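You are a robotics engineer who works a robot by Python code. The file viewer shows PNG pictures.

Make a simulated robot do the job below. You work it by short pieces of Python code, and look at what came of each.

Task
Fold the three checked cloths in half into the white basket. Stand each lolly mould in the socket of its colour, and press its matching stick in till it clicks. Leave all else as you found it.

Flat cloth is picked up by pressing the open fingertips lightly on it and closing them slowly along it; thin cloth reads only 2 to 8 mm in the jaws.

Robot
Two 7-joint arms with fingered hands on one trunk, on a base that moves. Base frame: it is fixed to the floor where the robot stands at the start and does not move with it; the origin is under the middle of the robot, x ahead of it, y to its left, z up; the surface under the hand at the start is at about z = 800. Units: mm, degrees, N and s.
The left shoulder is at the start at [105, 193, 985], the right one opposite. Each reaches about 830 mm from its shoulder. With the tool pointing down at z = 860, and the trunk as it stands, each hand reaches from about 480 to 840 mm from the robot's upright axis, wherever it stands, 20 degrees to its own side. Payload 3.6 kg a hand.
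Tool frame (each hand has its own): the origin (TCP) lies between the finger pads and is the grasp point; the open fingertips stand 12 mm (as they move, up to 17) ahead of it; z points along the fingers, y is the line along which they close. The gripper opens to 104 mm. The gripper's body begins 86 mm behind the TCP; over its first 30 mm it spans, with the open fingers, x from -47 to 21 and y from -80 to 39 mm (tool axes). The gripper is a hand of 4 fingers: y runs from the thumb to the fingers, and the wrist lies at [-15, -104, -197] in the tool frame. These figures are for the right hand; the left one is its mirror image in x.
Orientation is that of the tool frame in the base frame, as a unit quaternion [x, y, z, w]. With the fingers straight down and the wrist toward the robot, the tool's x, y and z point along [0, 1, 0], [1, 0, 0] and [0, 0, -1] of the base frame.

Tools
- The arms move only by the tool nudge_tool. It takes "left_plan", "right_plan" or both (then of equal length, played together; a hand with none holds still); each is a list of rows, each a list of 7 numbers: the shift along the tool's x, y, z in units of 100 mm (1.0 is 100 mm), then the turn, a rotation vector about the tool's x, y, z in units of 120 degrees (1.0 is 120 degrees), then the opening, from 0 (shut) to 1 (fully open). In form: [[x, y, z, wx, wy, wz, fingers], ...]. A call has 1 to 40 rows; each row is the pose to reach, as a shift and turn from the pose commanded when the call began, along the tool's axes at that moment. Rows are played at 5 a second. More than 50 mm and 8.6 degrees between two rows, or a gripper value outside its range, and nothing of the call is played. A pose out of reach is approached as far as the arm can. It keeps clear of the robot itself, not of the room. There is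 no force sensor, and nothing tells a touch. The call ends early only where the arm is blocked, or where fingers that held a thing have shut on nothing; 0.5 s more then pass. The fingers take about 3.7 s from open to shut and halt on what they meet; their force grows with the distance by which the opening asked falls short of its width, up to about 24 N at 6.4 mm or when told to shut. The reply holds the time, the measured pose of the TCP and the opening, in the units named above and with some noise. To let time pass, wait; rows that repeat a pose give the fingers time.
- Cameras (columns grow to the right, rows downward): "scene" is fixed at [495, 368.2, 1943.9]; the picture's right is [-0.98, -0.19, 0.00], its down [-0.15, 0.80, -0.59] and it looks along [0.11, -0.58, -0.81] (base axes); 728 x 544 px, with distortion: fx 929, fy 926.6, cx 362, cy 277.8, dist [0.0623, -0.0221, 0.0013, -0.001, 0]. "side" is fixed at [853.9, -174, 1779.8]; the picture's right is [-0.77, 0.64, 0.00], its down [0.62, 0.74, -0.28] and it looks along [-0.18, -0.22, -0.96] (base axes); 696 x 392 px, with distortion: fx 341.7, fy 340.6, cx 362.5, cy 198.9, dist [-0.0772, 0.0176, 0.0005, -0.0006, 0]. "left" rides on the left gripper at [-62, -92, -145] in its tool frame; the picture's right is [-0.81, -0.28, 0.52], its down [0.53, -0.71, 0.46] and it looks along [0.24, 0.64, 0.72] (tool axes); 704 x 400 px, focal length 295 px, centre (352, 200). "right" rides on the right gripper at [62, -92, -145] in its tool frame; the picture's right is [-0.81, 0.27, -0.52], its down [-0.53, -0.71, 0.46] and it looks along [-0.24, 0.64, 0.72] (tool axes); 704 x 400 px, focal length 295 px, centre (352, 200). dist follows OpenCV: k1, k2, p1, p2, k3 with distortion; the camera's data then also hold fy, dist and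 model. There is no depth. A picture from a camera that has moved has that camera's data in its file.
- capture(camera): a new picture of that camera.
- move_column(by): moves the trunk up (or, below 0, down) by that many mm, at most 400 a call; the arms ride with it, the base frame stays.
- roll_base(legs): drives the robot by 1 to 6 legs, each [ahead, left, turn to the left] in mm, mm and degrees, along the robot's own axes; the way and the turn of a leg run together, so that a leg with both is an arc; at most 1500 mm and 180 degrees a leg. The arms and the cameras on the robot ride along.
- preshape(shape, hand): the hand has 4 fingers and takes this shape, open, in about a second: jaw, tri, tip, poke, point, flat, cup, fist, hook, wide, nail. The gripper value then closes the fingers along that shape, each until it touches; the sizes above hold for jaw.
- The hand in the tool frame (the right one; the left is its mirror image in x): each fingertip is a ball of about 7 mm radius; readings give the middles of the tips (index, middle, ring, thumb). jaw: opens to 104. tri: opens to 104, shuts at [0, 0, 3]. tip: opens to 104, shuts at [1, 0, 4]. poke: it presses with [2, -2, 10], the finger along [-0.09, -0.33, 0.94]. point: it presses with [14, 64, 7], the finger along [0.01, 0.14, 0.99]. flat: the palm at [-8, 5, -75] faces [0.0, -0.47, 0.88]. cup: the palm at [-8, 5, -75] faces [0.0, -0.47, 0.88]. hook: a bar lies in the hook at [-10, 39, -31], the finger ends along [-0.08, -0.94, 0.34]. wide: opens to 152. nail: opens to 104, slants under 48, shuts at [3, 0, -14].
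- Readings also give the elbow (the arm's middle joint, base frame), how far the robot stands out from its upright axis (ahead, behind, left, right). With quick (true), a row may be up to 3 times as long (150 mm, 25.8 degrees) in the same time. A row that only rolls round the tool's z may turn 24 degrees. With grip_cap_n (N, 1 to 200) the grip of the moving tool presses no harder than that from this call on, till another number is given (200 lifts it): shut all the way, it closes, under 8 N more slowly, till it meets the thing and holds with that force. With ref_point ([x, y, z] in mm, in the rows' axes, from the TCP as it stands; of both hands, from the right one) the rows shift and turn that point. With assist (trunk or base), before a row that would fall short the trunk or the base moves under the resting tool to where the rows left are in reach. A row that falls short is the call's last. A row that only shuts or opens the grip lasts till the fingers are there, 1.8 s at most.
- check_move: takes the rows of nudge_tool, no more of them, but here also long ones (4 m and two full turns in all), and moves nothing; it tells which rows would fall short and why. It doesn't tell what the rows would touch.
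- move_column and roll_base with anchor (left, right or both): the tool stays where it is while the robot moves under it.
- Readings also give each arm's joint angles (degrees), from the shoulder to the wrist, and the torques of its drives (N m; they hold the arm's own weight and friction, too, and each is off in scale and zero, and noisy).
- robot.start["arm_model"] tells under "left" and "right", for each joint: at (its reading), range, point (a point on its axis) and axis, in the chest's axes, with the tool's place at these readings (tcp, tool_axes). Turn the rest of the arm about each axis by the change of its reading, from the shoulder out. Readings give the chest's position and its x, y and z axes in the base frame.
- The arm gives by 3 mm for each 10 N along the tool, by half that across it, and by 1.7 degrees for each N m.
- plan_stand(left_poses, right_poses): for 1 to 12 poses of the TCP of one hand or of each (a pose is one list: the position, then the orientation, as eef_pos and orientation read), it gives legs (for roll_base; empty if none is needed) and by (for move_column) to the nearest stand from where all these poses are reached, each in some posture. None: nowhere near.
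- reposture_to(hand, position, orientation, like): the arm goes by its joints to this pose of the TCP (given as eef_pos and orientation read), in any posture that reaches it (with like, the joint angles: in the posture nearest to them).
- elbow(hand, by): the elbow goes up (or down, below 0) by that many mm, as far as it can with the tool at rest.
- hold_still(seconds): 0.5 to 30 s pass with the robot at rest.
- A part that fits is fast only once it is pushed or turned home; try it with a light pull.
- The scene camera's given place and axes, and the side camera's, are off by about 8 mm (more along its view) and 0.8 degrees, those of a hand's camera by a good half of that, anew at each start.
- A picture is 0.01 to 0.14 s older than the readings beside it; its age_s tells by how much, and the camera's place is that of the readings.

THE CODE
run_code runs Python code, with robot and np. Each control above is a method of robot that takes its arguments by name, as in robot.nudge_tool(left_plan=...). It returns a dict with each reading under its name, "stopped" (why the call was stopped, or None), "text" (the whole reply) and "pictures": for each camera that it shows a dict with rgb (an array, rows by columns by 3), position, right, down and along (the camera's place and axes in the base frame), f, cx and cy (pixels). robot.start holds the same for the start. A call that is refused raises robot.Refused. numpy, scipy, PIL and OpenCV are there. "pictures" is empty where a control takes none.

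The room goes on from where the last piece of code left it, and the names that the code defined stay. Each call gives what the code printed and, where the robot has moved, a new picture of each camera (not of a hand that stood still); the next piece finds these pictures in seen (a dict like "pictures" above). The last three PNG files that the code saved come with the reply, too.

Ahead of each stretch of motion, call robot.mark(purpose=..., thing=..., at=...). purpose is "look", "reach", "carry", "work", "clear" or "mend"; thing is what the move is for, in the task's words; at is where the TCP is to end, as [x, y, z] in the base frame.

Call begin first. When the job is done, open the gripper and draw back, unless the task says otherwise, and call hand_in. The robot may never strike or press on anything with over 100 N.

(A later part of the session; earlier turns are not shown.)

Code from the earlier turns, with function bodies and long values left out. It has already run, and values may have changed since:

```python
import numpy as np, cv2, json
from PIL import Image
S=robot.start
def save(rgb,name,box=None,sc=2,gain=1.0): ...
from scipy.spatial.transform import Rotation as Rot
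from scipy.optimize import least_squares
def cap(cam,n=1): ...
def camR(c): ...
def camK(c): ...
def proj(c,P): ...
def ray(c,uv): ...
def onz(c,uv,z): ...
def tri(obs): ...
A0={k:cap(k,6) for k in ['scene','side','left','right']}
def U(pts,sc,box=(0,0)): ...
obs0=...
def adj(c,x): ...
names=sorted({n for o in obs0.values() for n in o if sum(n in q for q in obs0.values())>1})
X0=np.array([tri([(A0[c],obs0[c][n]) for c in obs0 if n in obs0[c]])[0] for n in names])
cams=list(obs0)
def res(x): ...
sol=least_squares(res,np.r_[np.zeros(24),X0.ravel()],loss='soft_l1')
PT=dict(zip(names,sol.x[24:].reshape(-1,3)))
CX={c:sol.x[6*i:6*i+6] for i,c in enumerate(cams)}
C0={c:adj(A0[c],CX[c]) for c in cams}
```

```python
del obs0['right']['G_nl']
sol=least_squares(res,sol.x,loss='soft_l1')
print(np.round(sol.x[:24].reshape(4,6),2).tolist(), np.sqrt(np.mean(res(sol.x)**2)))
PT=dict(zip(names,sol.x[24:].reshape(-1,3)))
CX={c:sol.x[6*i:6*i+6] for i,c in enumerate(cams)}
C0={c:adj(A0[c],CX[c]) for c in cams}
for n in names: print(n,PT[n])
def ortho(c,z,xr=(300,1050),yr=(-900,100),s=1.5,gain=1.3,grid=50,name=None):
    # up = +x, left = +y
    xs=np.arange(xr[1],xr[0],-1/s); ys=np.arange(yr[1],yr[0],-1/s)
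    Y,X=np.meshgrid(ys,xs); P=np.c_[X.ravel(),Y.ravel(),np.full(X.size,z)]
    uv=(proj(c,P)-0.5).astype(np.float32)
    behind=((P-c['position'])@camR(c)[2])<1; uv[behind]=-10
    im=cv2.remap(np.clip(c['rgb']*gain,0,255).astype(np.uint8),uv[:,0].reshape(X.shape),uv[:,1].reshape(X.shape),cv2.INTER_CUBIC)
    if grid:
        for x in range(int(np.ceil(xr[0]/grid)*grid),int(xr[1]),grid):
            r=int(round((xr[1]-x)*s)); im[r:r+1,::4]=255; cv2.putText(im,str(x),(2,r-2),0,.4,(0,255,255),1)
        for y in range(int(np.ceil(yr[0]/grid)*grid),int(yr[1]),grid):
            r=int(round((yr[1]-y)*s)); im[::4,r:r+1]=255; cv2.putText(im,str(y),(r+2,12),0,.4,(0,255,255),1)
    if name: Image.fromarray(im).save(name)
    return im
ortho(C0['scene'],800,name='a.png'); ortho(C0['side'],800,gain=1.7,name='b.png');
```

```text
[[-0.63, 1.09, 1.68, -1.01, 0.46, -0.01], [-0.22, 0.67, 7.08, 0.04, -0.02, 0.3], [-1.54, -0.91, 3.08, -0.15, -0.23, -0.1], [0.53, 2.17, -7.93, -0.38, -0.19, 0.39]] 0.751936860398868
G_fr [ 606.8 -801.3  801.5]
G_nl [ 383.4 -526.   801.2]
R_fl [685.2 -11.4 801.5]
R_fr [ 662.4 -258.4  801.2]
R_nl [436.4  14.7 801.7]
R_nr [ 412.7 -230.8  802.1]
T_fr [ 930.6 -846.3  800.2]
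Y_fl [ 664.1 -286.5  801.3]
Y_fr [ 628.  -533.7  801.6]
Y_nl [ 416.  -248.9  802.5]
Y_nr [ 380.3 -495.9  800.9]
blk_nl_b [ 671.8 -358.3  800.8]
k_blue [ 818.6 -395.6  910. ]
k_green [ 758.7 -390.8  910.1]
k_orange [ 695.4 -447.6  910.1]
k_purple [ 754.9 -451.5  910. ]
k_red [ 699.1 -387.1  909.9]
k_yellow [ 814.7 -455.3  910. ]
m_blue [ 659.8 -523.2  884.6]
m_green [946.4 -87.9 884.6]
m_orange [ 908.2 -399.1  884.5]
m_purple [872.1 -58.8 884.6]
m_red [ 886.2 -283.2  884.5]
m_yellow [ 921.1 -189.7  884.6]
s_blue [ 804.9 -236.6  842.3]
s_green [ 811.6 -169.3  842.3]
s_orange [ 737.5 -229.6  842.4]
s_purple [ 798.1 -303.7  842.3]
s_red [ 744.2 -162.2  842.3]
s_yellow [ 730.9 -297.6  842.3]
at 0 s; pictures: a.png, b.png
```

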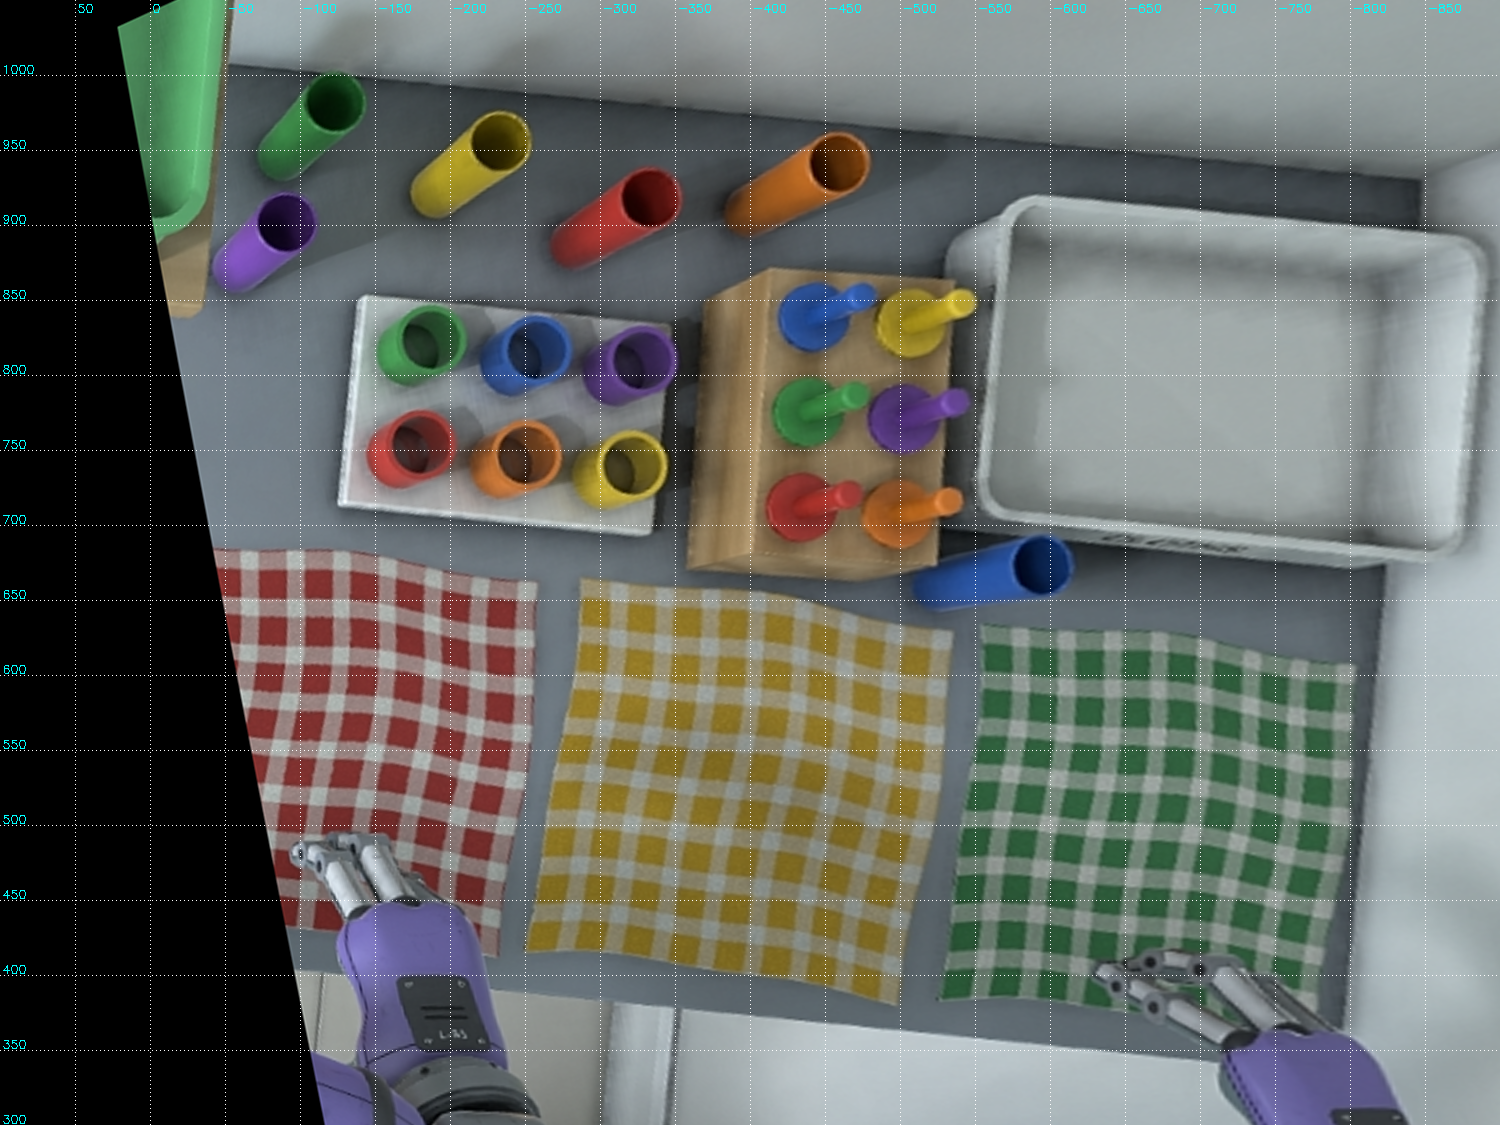

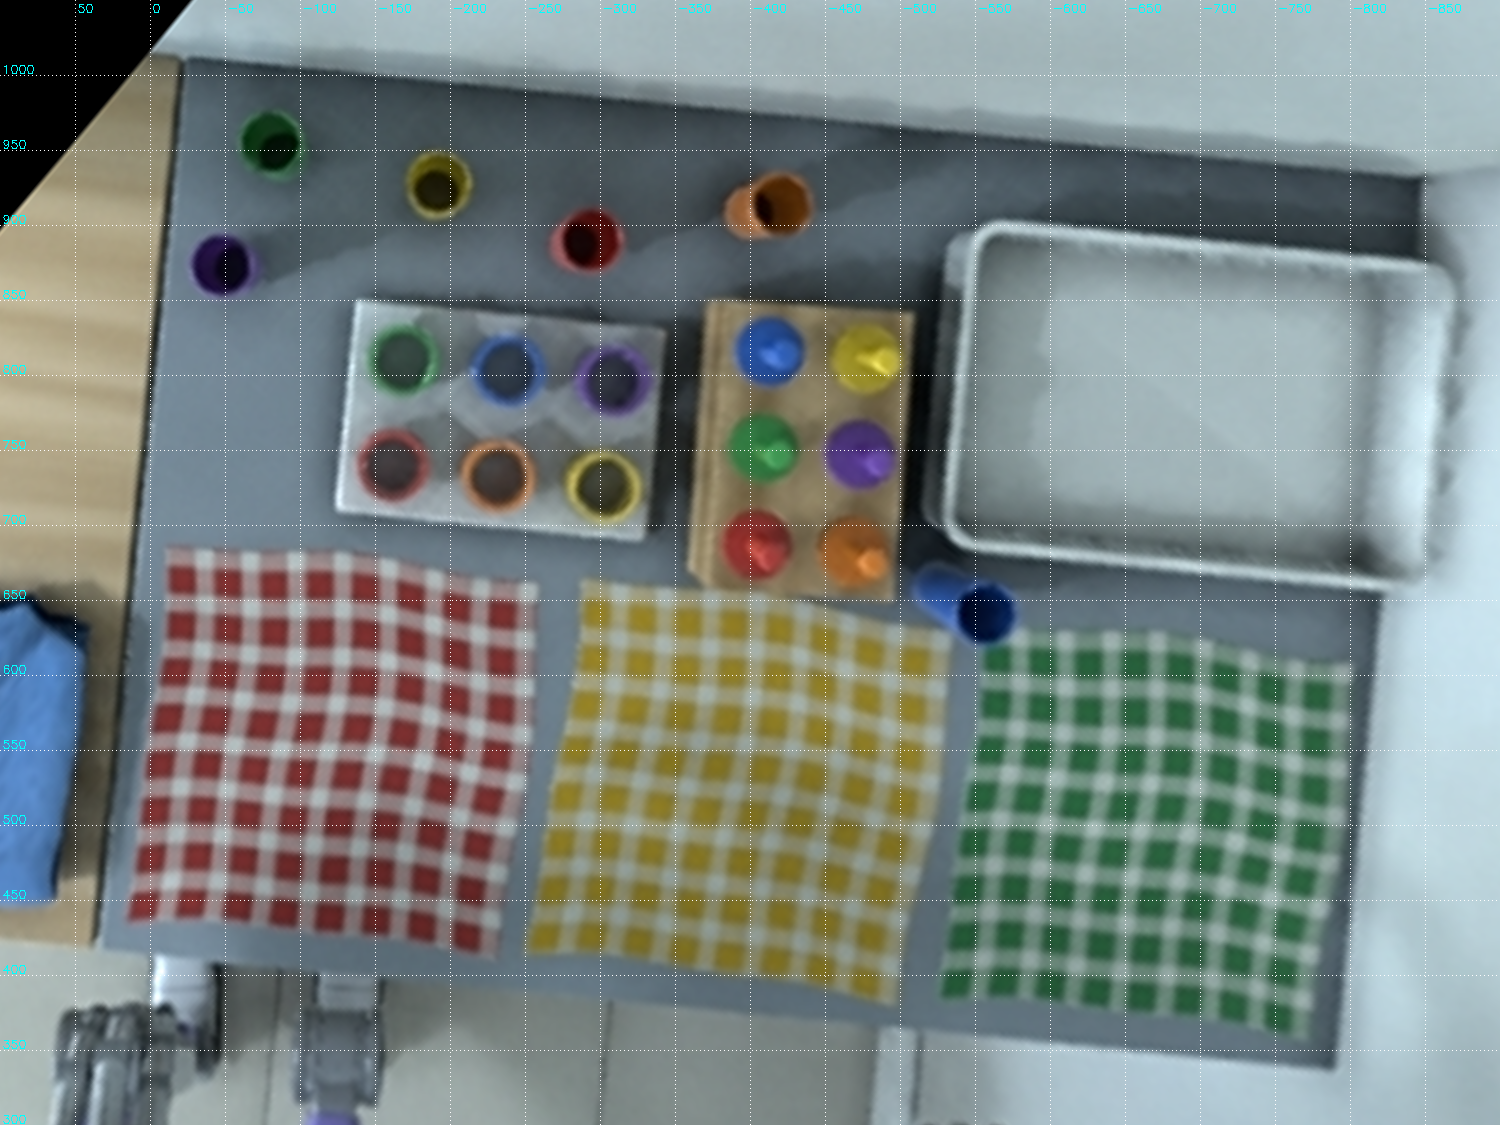

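```python
save(A0['side']['rgb'],'a.png',box=(400,0,696,392),sc=4,gain=1.8)
save(A0['scene']['rgb'],'b.png',box=(200,70,420,350),sc=5,gain=1.3)
print('shelf',tri([(C0['scene'],(160,527.5)),(C0['left'],(155,55))]))
print('shelf',tri([(C0['side'],(1238/4+190,1350/4+30)),(C0['scene'],(160,527.5))]))
print('shelf',tri([(C0['side'],(1238/4+190,1350/4+30)),(C0['left'],(155,55))]))
r=robot.check_move(right_plan=[[0,1,1,0,0,0,1]]); print(r)
q=[0.7071,0.7071,0,0]
print(robot.plan_stand(left_poses=[[865,-600,830]+q],right_poses=[[848,-770,830]+q]))
print(robot.plan_stand(left_poses=[[560,-35,812]+q],right_poses=[[540,-205,812]+q]))
```

```text
shelf (array([ 746.5,   78.7, 1112.9]), [array([0.6, 2.7]), array([ 0.4, -2.2])])
shelf (array([ 743.9,   77.9, 1120.4]), [array([-0.2,  1.1]), array([ 2.1, -0.7])])
shelf (array([ 741.2,   79.3, 1112.6]), [array([-0.2, -0.1]), array([-0.4,  0.1])])
{'stopped': None, 'text': 'every row is in reach\nright fingertips at the last pose, as now bent (base frame): [[514.0, -440.0, 925.0], [515.0, -457.0, 924.0], [515.0, -474.0, 928.0], [397.0, -446.0, 926.0]]', 'every row is in reach': '', 'right fingertips at the last pose, as now bent (base frame)': [[514.0, -440.0, 925.0], [515.0, -457.0, 924.0], [515.0, -474.0, 928.0], [397.0, -446.0, 926.0]], 'pictures': {}}
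{'stopped': None, 'text': 'legs: [[225.0, -450.0, 0.0], [0.0, 0.0, -15.0]]\nby: 0.0', 'legs': [[225.0, -450.0, 0.0], [0.0, 0.0, -15.0]], 'by': 0.0, 'pictures': {}}
{'stopped': None, 'text': 'legs: []\nby: 0.0', 'legs': [], 'by': 0.0, 'pictures': {}}
at 0 s; pictures: scene, side, a.png, b.png
```

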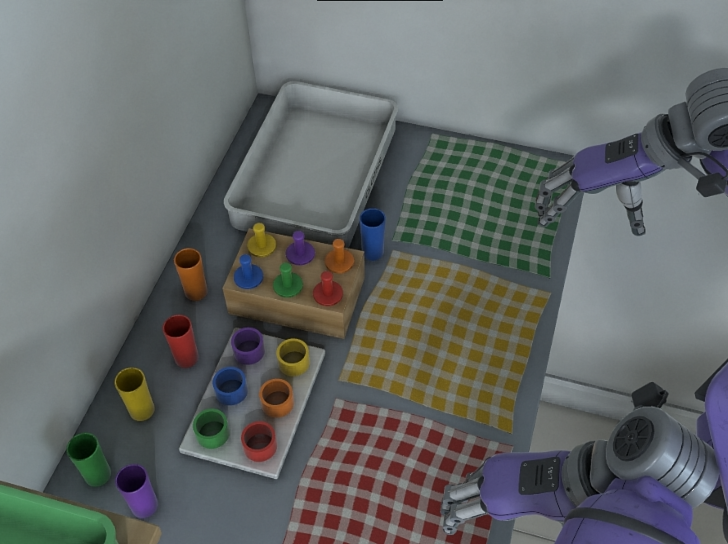

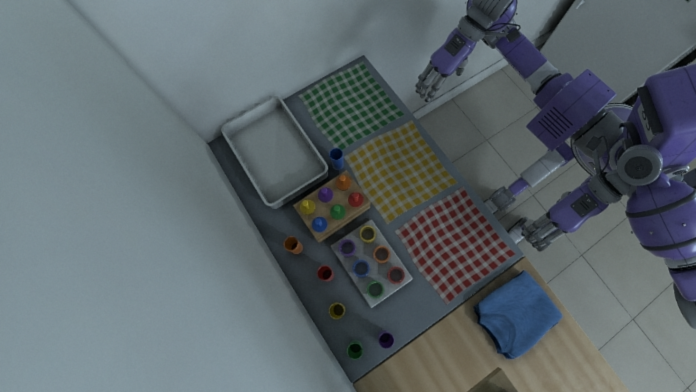

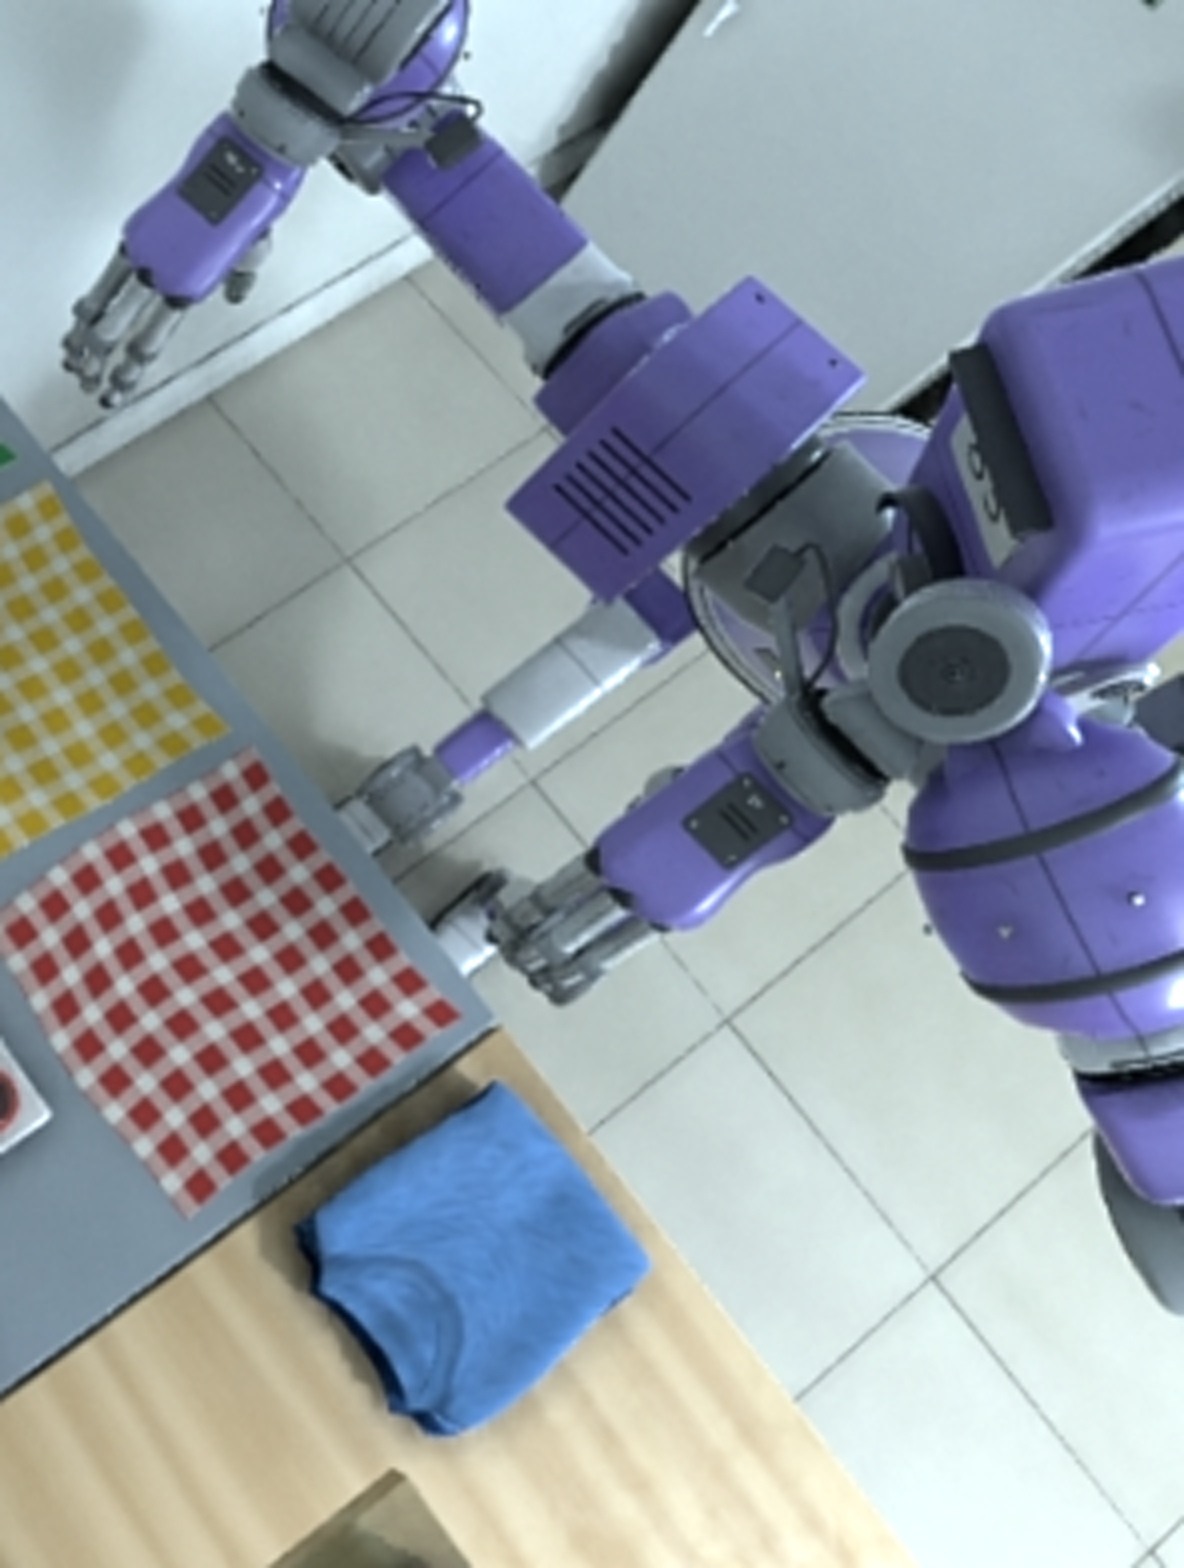

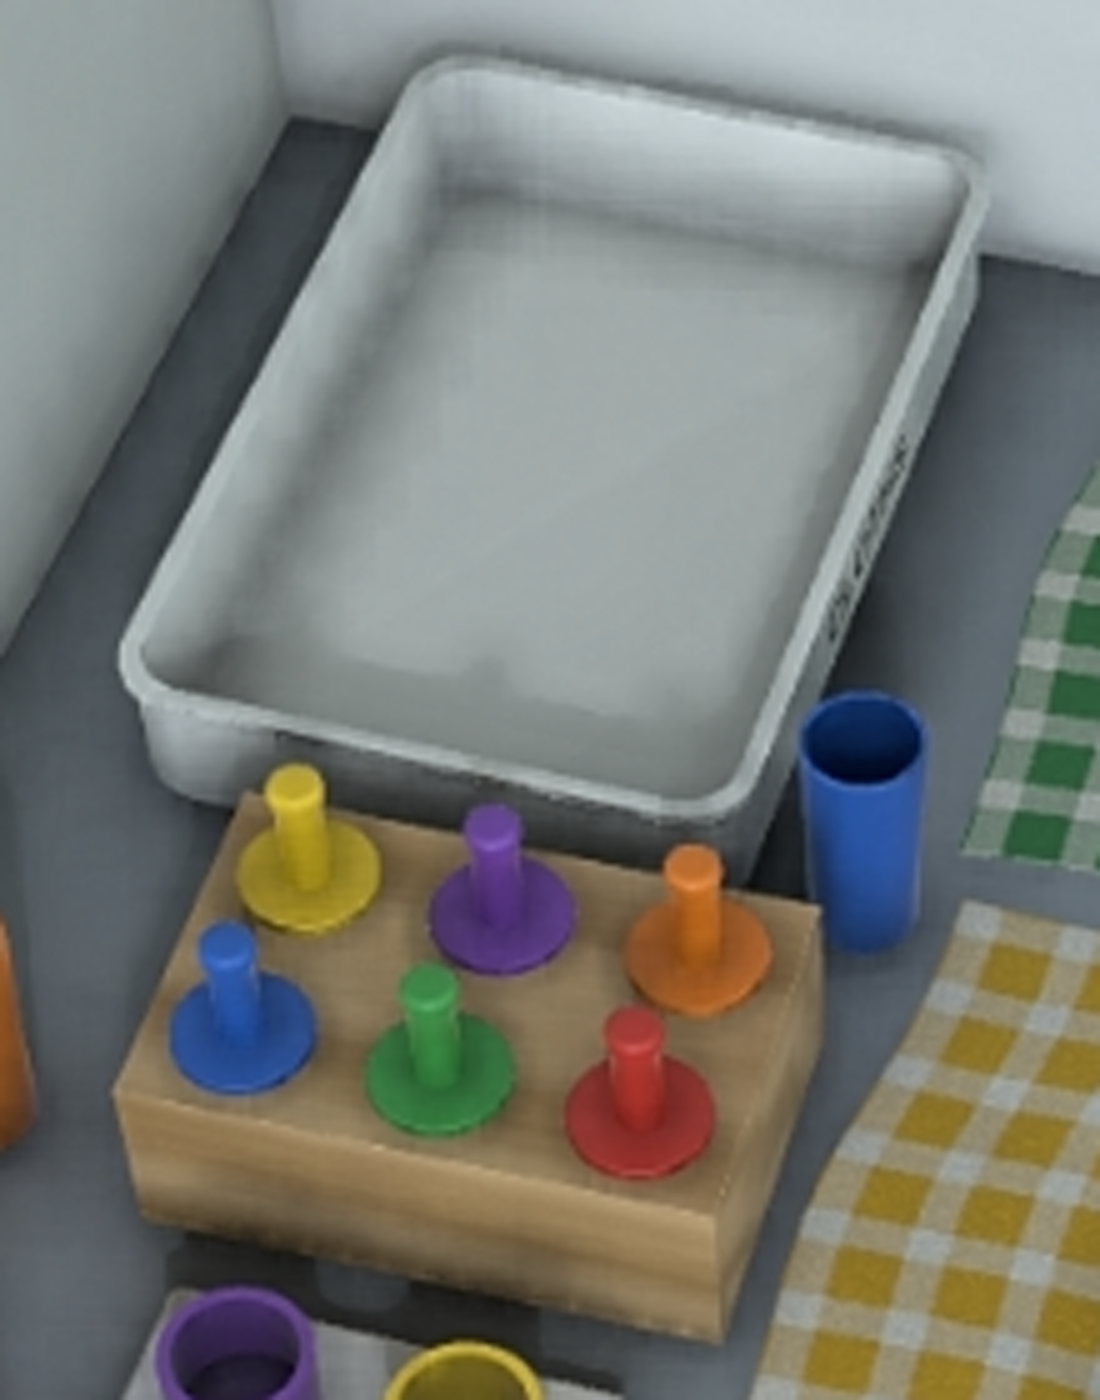

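```python
ortho(C0['side'],0,xr=(-1200,600),yr=(-1200,600),s=0.7,gain=1.8,grid=100,name='a.png')
TH=np.radians(-5.55); eu=np.array([np.cos(TH),np.sin(TH),0]); ev=np.array([-np.sin(TH),np.cos(TH),0]); ez=np.array([0,0,1.])
def W(u,v,z): return u*eu+v*ev+z*ez
def UV(p): p=np.array(p,float); return np.stack([p@eu,p@ev,p@ez],-1)
def orthoT(c,z,ur,vr,s=2,gain=1.3,grid=50,name=None):
    xs=np.arange(ur[1],ur[0],-1/s); ys=np.arange(vr[1],vr[0],-1/s)
    Y,X=np.meshgrid(ys,xs); P=X.ravel()[:,None]*eu+Y.ravel()[:,None]*ev+z*ez
    uv=(proj(c,P)-0.5).astype(np.float32)
    uv[((P-c['position'])@camR(c)[2])<1]=-10
    im=cv2.remap(np.clip(c['rgb']*gain,0,255).astype(np.uint8),uv[:,0].reshape(X.shape),uv[:,1].reshape(X.shape),cv2.INTER_CUBIC)
    if grid:
        for x in range(int(np.ceil(ur[0]/grid)*grid),int(ur[1]),grid):
            r=int(round((ur[1]-x)*s)); im[r:r+1,::5]=(255,0,255); cv2.putText(im,str(x),(2,r-2),0,.4,(0,255,255),1)
        for y in range(int(np.ceil(vr[0]/grid)*grid),int(vr[1]),grid):
            r=int(round((vr[1]-y)*s)); im[::5,r:r+1]=(255,0,255); cv2.putText(im,str(y),(r+2,12),0,.4,(0,255,255),1)
    if name: Image.fromarray(im).save(name)
    return im
ims=[np.hstack([orthoT(C0[c],z,(700,1000),(-780,-400),s=2,gain=g) for c,g in(('scene',1.2),('side',1.6))]) for z in (860,870)]
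Image.fromarray(np.vstack(ims)).save('b.png')
orthoT(C0['side'],801,(380,1050),(-790,130),s=1.7,gain=1.6,name='c.png')
for n in names: print(n,UV(PT[n]))
```

```text
G_fr [ 681.4 -738.9  801.5]
G_nl [ 432.5 -486.4  801.2]
R_fl [683.1  54.9 801.5]
R_fr [ 684.2 -193.1  801.2]
R_nl [433.   56.8 801.7]
R_nr [ 433.1 -189.8  802.1]
T_fr [1008.1 -752.4  800.2]
Y_fl [ 688.7 -220.9  801.3]
Y_fr [ 676.7 -470.4  801.6]
Y_nl [ 438.2 -207.5  802.5]
Y_nr [ 426.5 -456.8  800.9]
blk_nl_b [ 703.3 -291.7  800.8]
k_blue [ 853.1 -314.6  910. ]
k_green [ 793.  -315.6  910.1]
k_orange [ 735.5 -378.3  910.1]
k_purple [ 795.1 -376.3  910. ]
k_red [ 733.3 -317.7  909.9]
k_yellow [ 854.9 -374.4  910. ]
m_blue [ 707.4 -457.   884.6]
m_green [950.5   4.1 884.6]
m_orange [ 942.5 -309.4  884.5]
m_purple [873.7  25.8 884.6]
m_red [ 909.4 -196.2  884.5]
m_yellow [935.2 -99.8 884.6]
s_blue [ 824.1 -157.6  842.3]
s_green [824.2 -90.  842.3]
s_orange [ 756.2 -157.2  842.4]
s_purple [ 823.7 -225.1  842.3]
s_red [756.4 -89.5 842.3]
s_yellow [ 756.2 -225.5  842.3]
at 0 s; pictures: a.png, b.png, c.png
```

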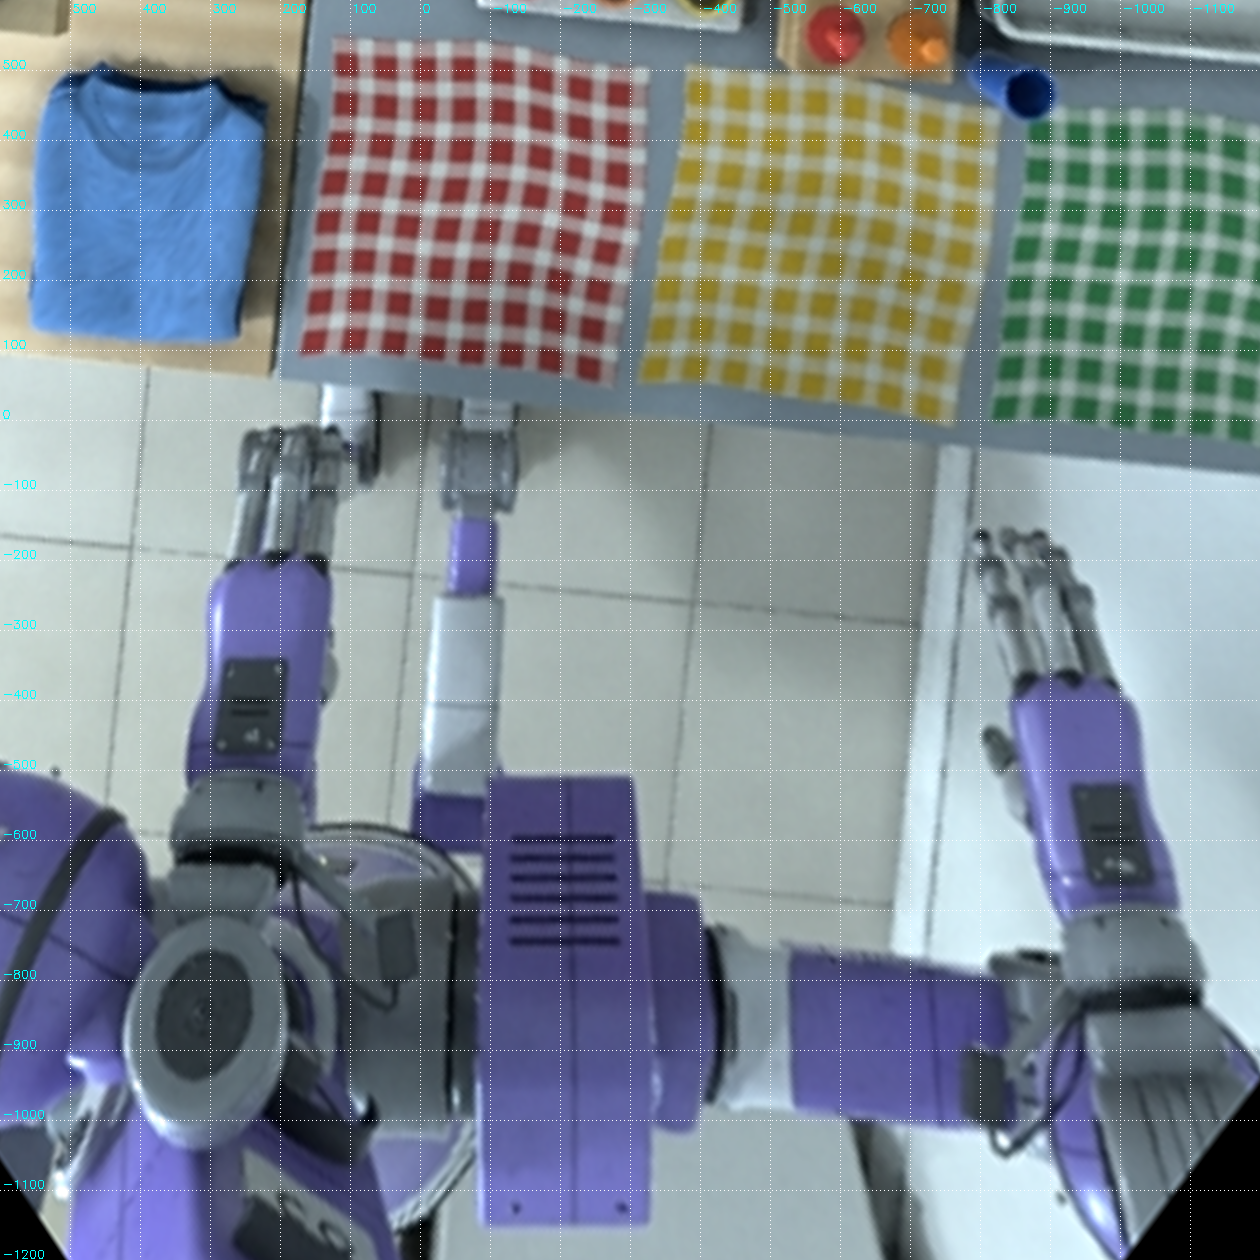

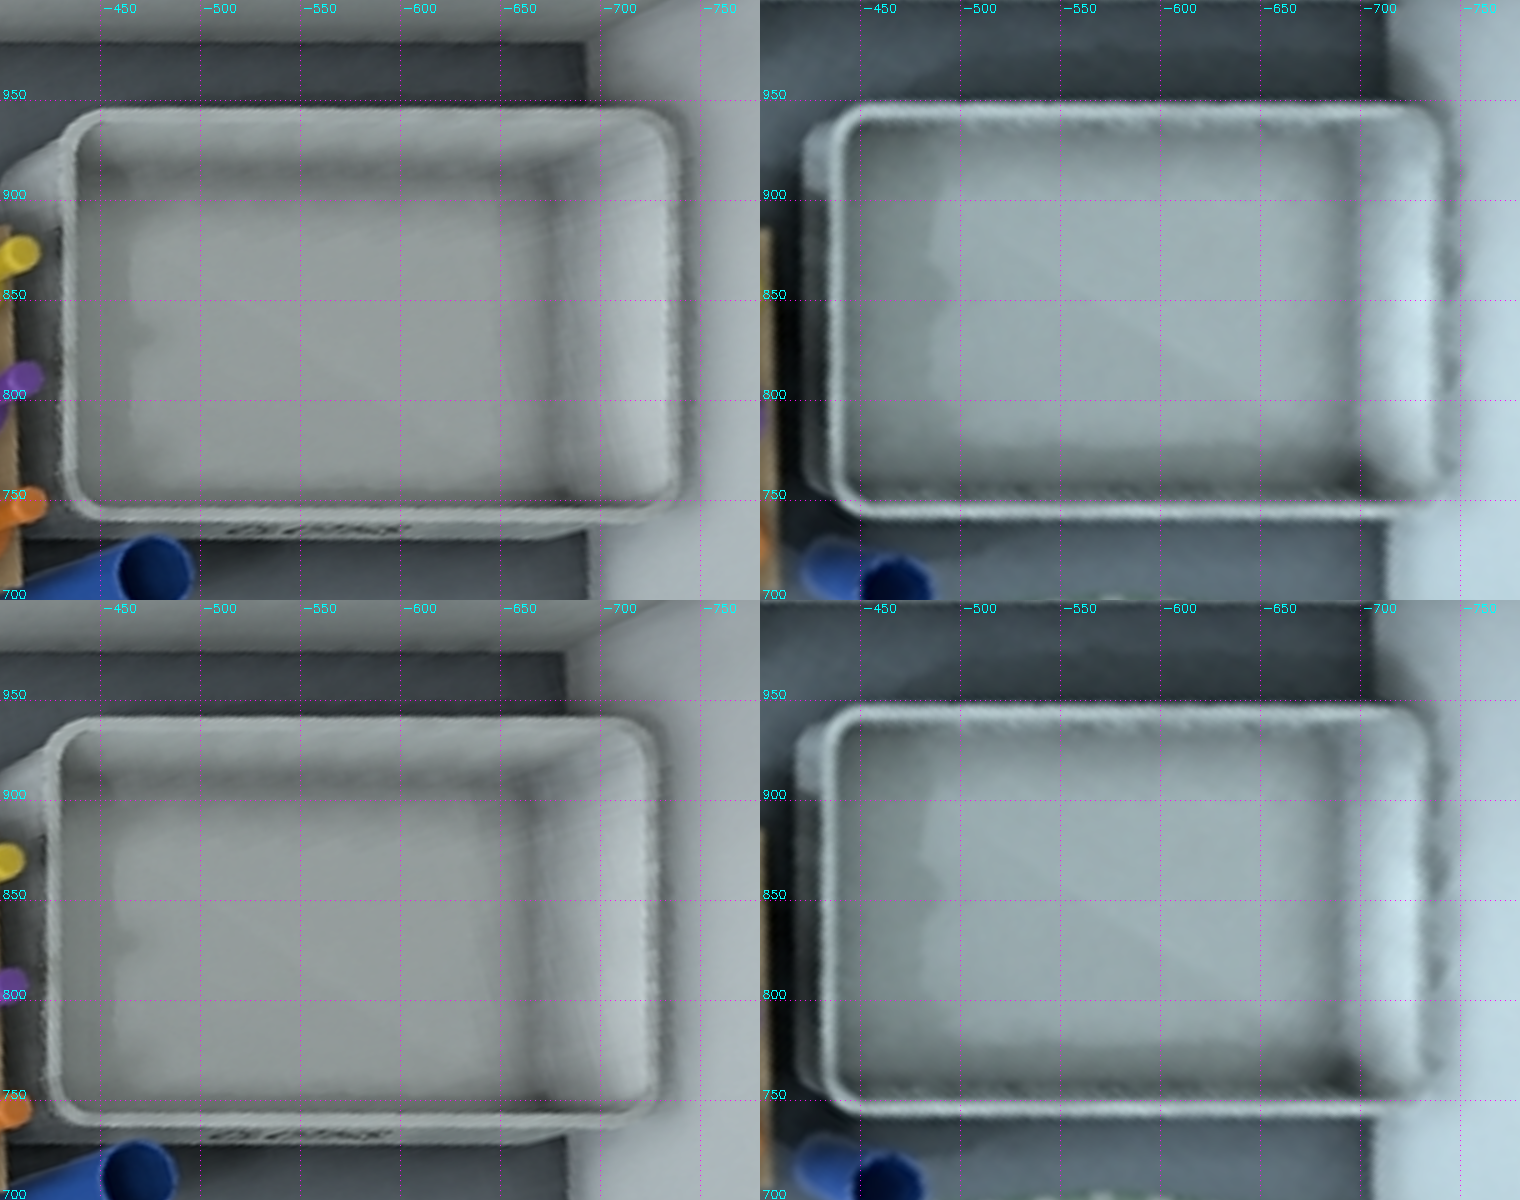

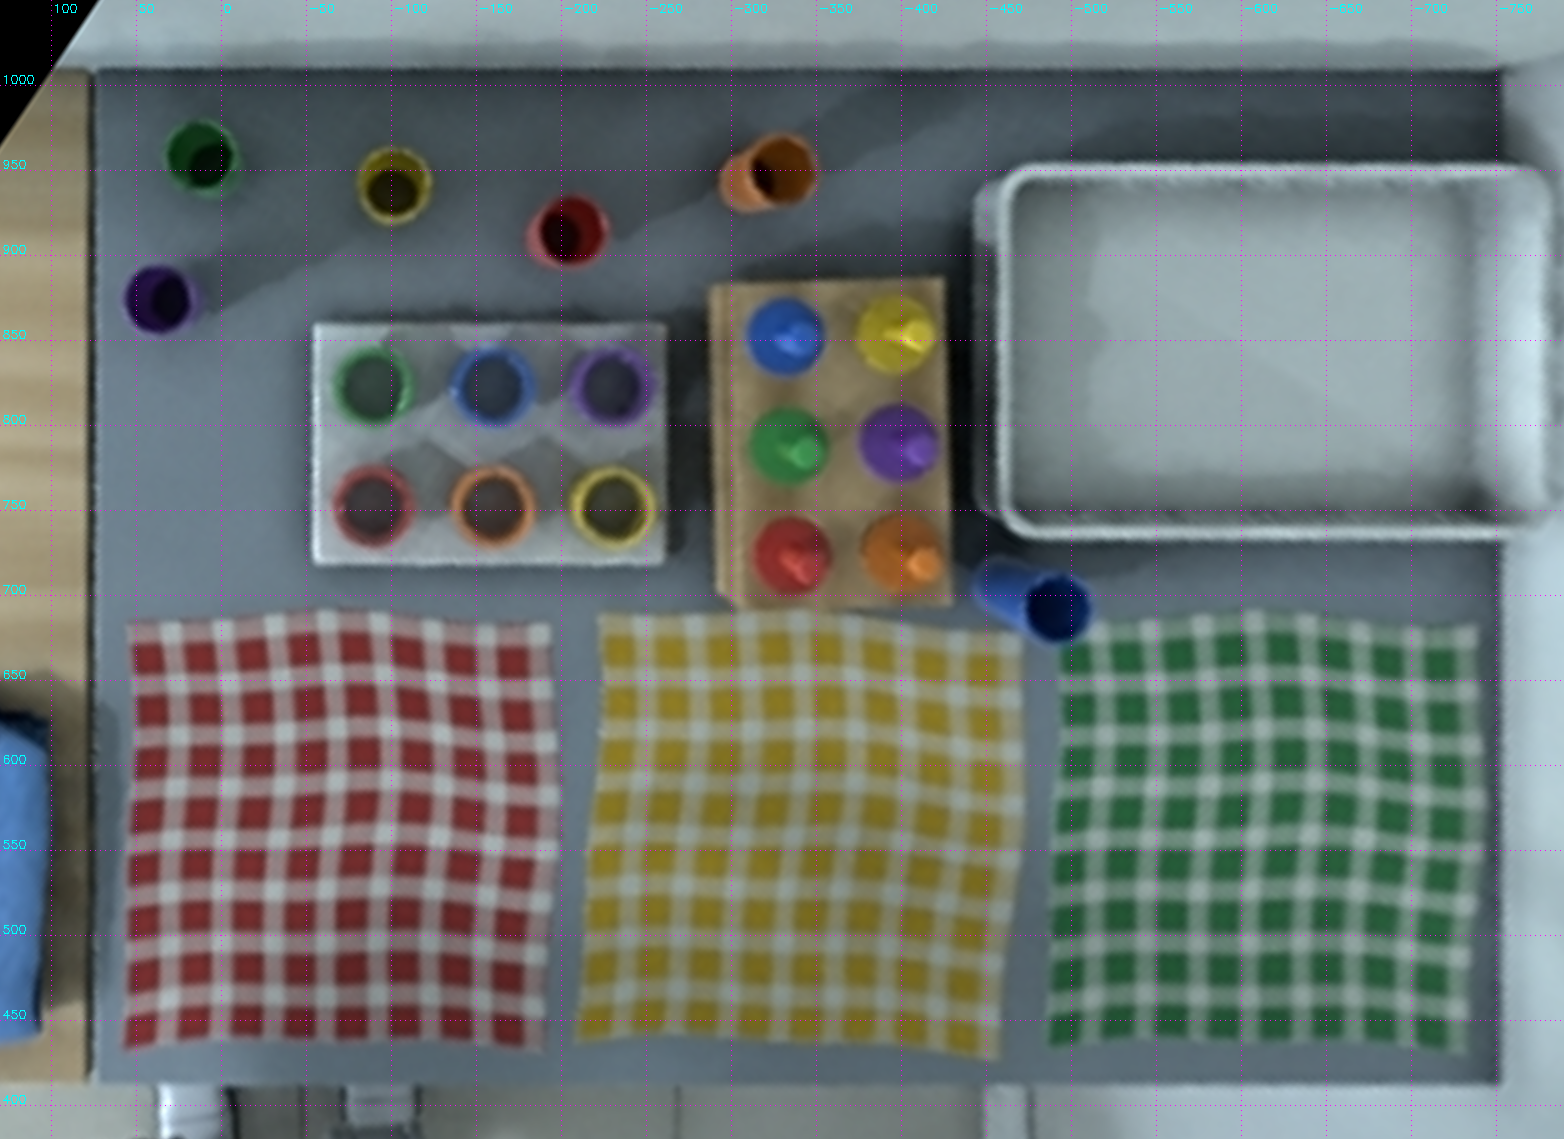

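```python
AM=S['arm_model']
def fk(hand,q,chest):
    m=AM[hand]; R=np.eye(3); t=np.zeros(3); pts=[]
    for i in range(7):
        a=np.array(m['axis'][i]);a=a/np.linalg.norm(a);p=np.array(m['point'][i])
        pts.append(R@p+t)
        Ri=Rot.from_rotvec(a*np.radians(q[i]-m['at'][i])).as_matrix()
        t=R@(p-Ri@p)+t; R=R@Ri
    cp,cR=chest
    Rt=np.array(m['tool_axes']).T; u,s,vt=np.linalg.svd(Rt); Rt=u@vt
    return cp+cR@(R@np.array(m['tcp'])+t), cR@R@Rt, np.array([cp+cR@p for p in pts])
def chest_of(r): return np.array(r['chest position']),np.array(r['chest axes']).T
def mkchest(u,v,h,cx,cz,bow):
    Rz=Rot.from_euler('z',np.radians(h)+TH).as_matrix()
    return W(u,v,0)+Rz@np.array([cx,0,cz]), Rz@Rot.from_euler('y',bow,degrees=True).as_matrix()
RD=np.array([[0,1,0],[1,0,0],[0,0,-1.]]).T
def ori(yaw=0,pitch=0,roll=0):
    # table frame: yaw left+, pitch: fingers point forward +, roll: top of the hand leans left +
    return (Rot.from_euler('z',TH+np.radians(yaw))*Rot.from_euler('x',-roll,degrees=True)*Rot.from_euler('y',-pitch,degrees=True)).as_matrix()@RD
QN=np.array([40,20,0,90,90,-70,0.])
def ik(hand,p,R,chest,q0=None,w=np.array([.3,1,.5,0,.3,0,.3]),qn=None):
    rg=np.array(AM[hand]['range']); qn=QN if qn is None else qn
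    q0=np.clip(qn if q0 is None else q0,rg[:,0]+1,rg[:,1]-1)
    def f(q):
        a,b,_=fk(hand,q,chest)
        return np.r_[a-p,300*Rot.from_matrix(b@R.T).as_rotvec(),0.02*w*(q-qn)]
    s=least_squares(f,q0,bounds=(rg[:,0],rg[:,1]))
    return s.x,np.linalg.norm(f(s.x)[:6]),fk(hand,s.x,chest)[2]
for h in('left','right'):
    print(fk(h,S[h+'_joint angles'],chest_of(S))[0],fk(h,S[h+'_joint angles'],chest_of(S))[2][3])
    print(h,fk(h,QN,(np.zeros(3),np.eye(3))))
for cz,cx,bow in((998,89,38.7),(1180,60,20)):
  for nm,st,L,Rr,o in(('red',(0,0,5.5),(560,20,812),(560,-157,812),ori()),('green',(80,-330,-15),(556,-521,812),(556,-697,812),ori(roll=15)),
     ('bask1',(230,-300,-15),(900,-503,925),(900,-680,925),ori(pitch=15)),('bask2',(230,-300,-15),(805,-503,822),(805,-680,822),ori(pitch=5)),('hi',(80,-300,-15),(600,-503,1040),(600,-670,1040),ori(pitch=15))):
    ch=mkchest(*st,cx,cz,bow)
    for h,p in(('left',L),('right',Rr)):
        q,e,pts=ik(h,W(*p),o,ch); print(cz,nm,h,q.round(),round(e,1),'elbow',UV(pts[3]).round(),'wrist',UV(pts[5]).round())
```

```text
[ 417.5  -41.5 1023. ] [ 362.1  251.3 1154.2]
left (array([540.6,  98.1, -61.2]), array([[ 0.6,  0.8, -0. ],
       [ 0.3, -0.3, -0.9],
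       [-0.7,  0.5, -0.4]]), array([[  20. ,  124.6,    0. ],
       [  20. ,  192.6,    0. ],
       [  76.6,  224.6,  -67.4],
       [ 230.9,  299.2, -205.9],
       [ 319. ,  309.2, -167.6],
       [ 469.1,  309.2,  -41.7],
       [ 494.8,  260.6,  -43.2]]))
[ 355.9 -445.9 1027.9] [  78.1 -504.6  997.6]
right (array([540.4, -98.2, -61.1]), array([[-0.6,  0.8, -0. ],
       [ 0.3,  0.3,  0.9],
       [ 0.7,  0.5, -0.4]]), array([[  20. , -124.6,    0. ],
       [  20. , -192.6,    0. ],
       [  76.5, -224.6,  -67.3],
       [ 230.8, -299.4, -205.8],
       [ 319. , -309.3, -167.6],
       [ 469. , -309.2,  -41.7],
       [ 494.7, -260.7,  -43.1]]))
998 red left [  94.    5.  -45.  106.   20. -113.   47.] 0.0 elbow [352. 232. 824.] wrist [ 456.   35. 1009.]
998 red right [  78.   30.  -16.  124.   30. -115.   34.] 0.0 elbow [ 329. -314.  791.] wrist [ 456. -172. 1009.]
998 green left [ 101.   11.  -61.  118.   29. -115.   93.] 0.0 elbow [ 512. -213.  853.] wrist [ 452. -456.  999.]
998 green right [  75.   24.   -9.  122.   22. -114.   -0.] 0.0 elbow [ 289. -710.  772.] wrist [ 452. -660. 1006.]
998 bask1 left [ 116.   -3.  -48.   74.    9. -102.   55.] 0.0 elbow [ 668. -256.  935.] wrist [ 748. -488. 1089.]
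998 bask1 right [106.  19. -16.  75.  34. -85.  -1.] 0.0 elbow [ 533. -676.  896.] wrist [ 748. -695. 1088.]
998 bask2 left [ 101.   -2.  -51.   91.   10. -114.   63.] 0.0 elbow [ 647. -245.  856.] wrist [ 684. -488. 1009.]
998 bask2 right [ 86.  22.  -9.  97.  33. -97.   1.] 0.0 elbow [ 476. -683.  808.] wrist [ 684. -695. 1009.]
998 hi left [ 150.    4.  -73.   91.   57. -115.   87.] 0.0 elbow [ 508. -222. 1107.] wrist [ 448. -488. 1204.]
998 hi right [ 111.   26.   -8.  103.   44. -115.   11.] 0.0 elbow [ 363. -716.  928.] wrist [ 448. -685. 1203.]
1180 red left [ 54.   5. -46.  92.   3. -85.  41.] 0.0 elbow [251. 221. 925.] wrist [ 456.   35. 1009.]
1180 red right [ 35.  20. -12. 109.  10. -84.  22.] 0.0 elbow [ 210. -273.  895.] wrist [ 456. -172. 1009.]
1180 green left [ 44.   3. -48. 103.  -7. -89.  68.] 0.0 elbow [ 347. -206.  896.] wrist [ 452. -455.  999.]
1180 green right [ 36.  21. -12. 107.  12. -80.  -3.] 0.0 elbow [ 183. -669.  899.] wrist [ 452. -660. 1006.]
1180 bask1 left [ 77.  -4. -49.  66.  -5. -82.  59.] 0.0 elbow [ 607. -245. 1021.] wrist [ 748. -488. 1089.]
1180 bask1 right [ 70.  18. -18.  67.  32. -61.  -6.] 0.0 elbow [ 475. -654. 1003.] wrist [ 748. -695. 1088.]
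1180 bask2 left [ 63.  -3. -52.  76.  -6. -87.  64.] 0.0 elbow [ 564. -230.  959.] wrist [ 684. -488. 1009.]
1180 bask2 right [ 53.  20. -13.  81.  30. -67.  -6.] 0.0 elbow [ 406. -653.  940.] wrist [ 684. -695. 1009.]
1180 hi left [  97.    4.  -72.  100.   24. -115.   85.] 0.0 elbow [ 502. -218. 1114.] wrist [ 448. -488. 1204.]
1180 hi right [ 60.  23.  -2. 111.  34. -96.   2.] 0.0 elbow [ 274. -678.  972.] wrist [ 448. -685. 1203.]
at 0 s; pictures: none, as the robot has not moved
```

```python
robot.mark(purpose='reach',thing='red checked cloth',at=W(560,20,812).round().tolist())
r=robot.move_column(by=200,anchor='both'); print(r['text']); last=r
```

```text
clock: 3.6
left_eef_pos: [418.3, -41.4, 1022.4]
left_orientation: [0.707, 0.707, 0.0, 0.0]
left_opening: 103.7
left_shape: jaw
left_fingertips: [[-5.7, 58.1, 2.9], [11.1, 59.0, 4.7], [28.4, 60.1, 0.0], [-0.5, -59.5, 1.8]]
left_joint angles: [133.5, 16.9, -96.4, 124.5, 66.8, -91.1, 108.4]
left_joint torques: [17.72, 1.52, 5.62, -1.07, -0.35, -0.49, 0.05]
left_elbow: [363.0, 256.0, 1264.0]
right_eef_pos: [356.1, -445.5, 1027.3]
right_orientation: [0.707, 0.707, 0.0, -0.001]
right_opening: 103.7
right_shape: jaw
right_fingertips: [[6.0, 57.7, 3.6], [-11.1, 58.9, 4.2], [-28.6, 58.8, -0.1], [-0.3, -58.6, 1.5]]
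right_joint angles: [-51.4, 66.3, 91.4, 125.3, 85.5, -66.2, 12.7]
right_joint torques: [2.92, 2.42, 7.17, 0.0, -0.04, 0.6, -0.04]
right_elbow: [-29.0, -489.9, 1161.0]
trunk travel left (down, up): [-413.0, 123.0]
robot x, y, heading: [2.1, -2.6, -0.0]
stands out: [490.0, 260.0, 320.0, 560.0]
chest position: [50.0, 0.0, 1189.5]
chest axes: [[0.8899, 0.0, -0.4561], [0.0, 1.0, 0.0], [0.4561, 0.0, 0.8899]]
at 4 s; pictures: scene, side
```

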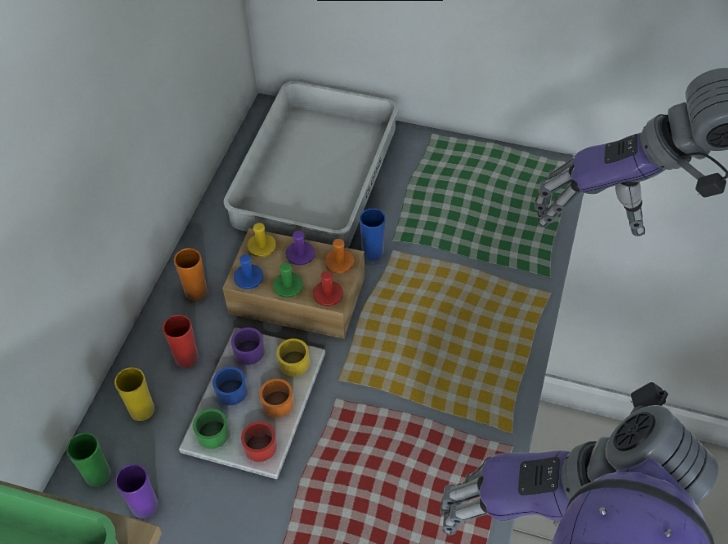

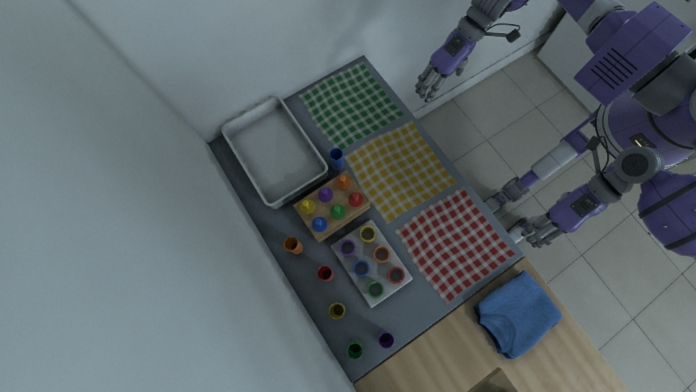

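```python
def fixcam(p,name): return adj(p,CX[name])
def look(cam,n=3): return fixcam(cap(cam,n),cam)
a=orthoT(C0['left'],801.5,(410,710),(-220,80),s=2.5,gain=1.2)
b=orthoT(C0['side'],801.5,(410,710),(-220,80),s=2.5,gain=1.6)
Image.fromarray(np.hstack([a,b])).save('a.png')
a=orthoT(C0['scene'],801.5,(410,710),(-780,-190),s=2.5,gain=1.3)
b=orthoT(C0['side'],801.5,(410,710),(-780,-190),s=2.5,gain=1.6)
Image.fromarray(np.vstack([a,b])).save('b.png')
ch=chest_of(last)
for h,p in(('left',(560,22,900)),('right',(560,-158,900))):
    q,e,pts=ik(h,W(*p),ori(),ch); print(h,q.round(),round(e,1),'elbow',UV(pts[3]).round())
```

```text
left [ 71.   5. -45.  96.  11. -95.  42.] 0.0 elbow [278. 226. 968.]
right [ 52.  21. -11. 113.  14. -98.  22.] 0.0 elbow [ 246. -275.  926.]
at 4 s; pictures: a.png, b.png
```

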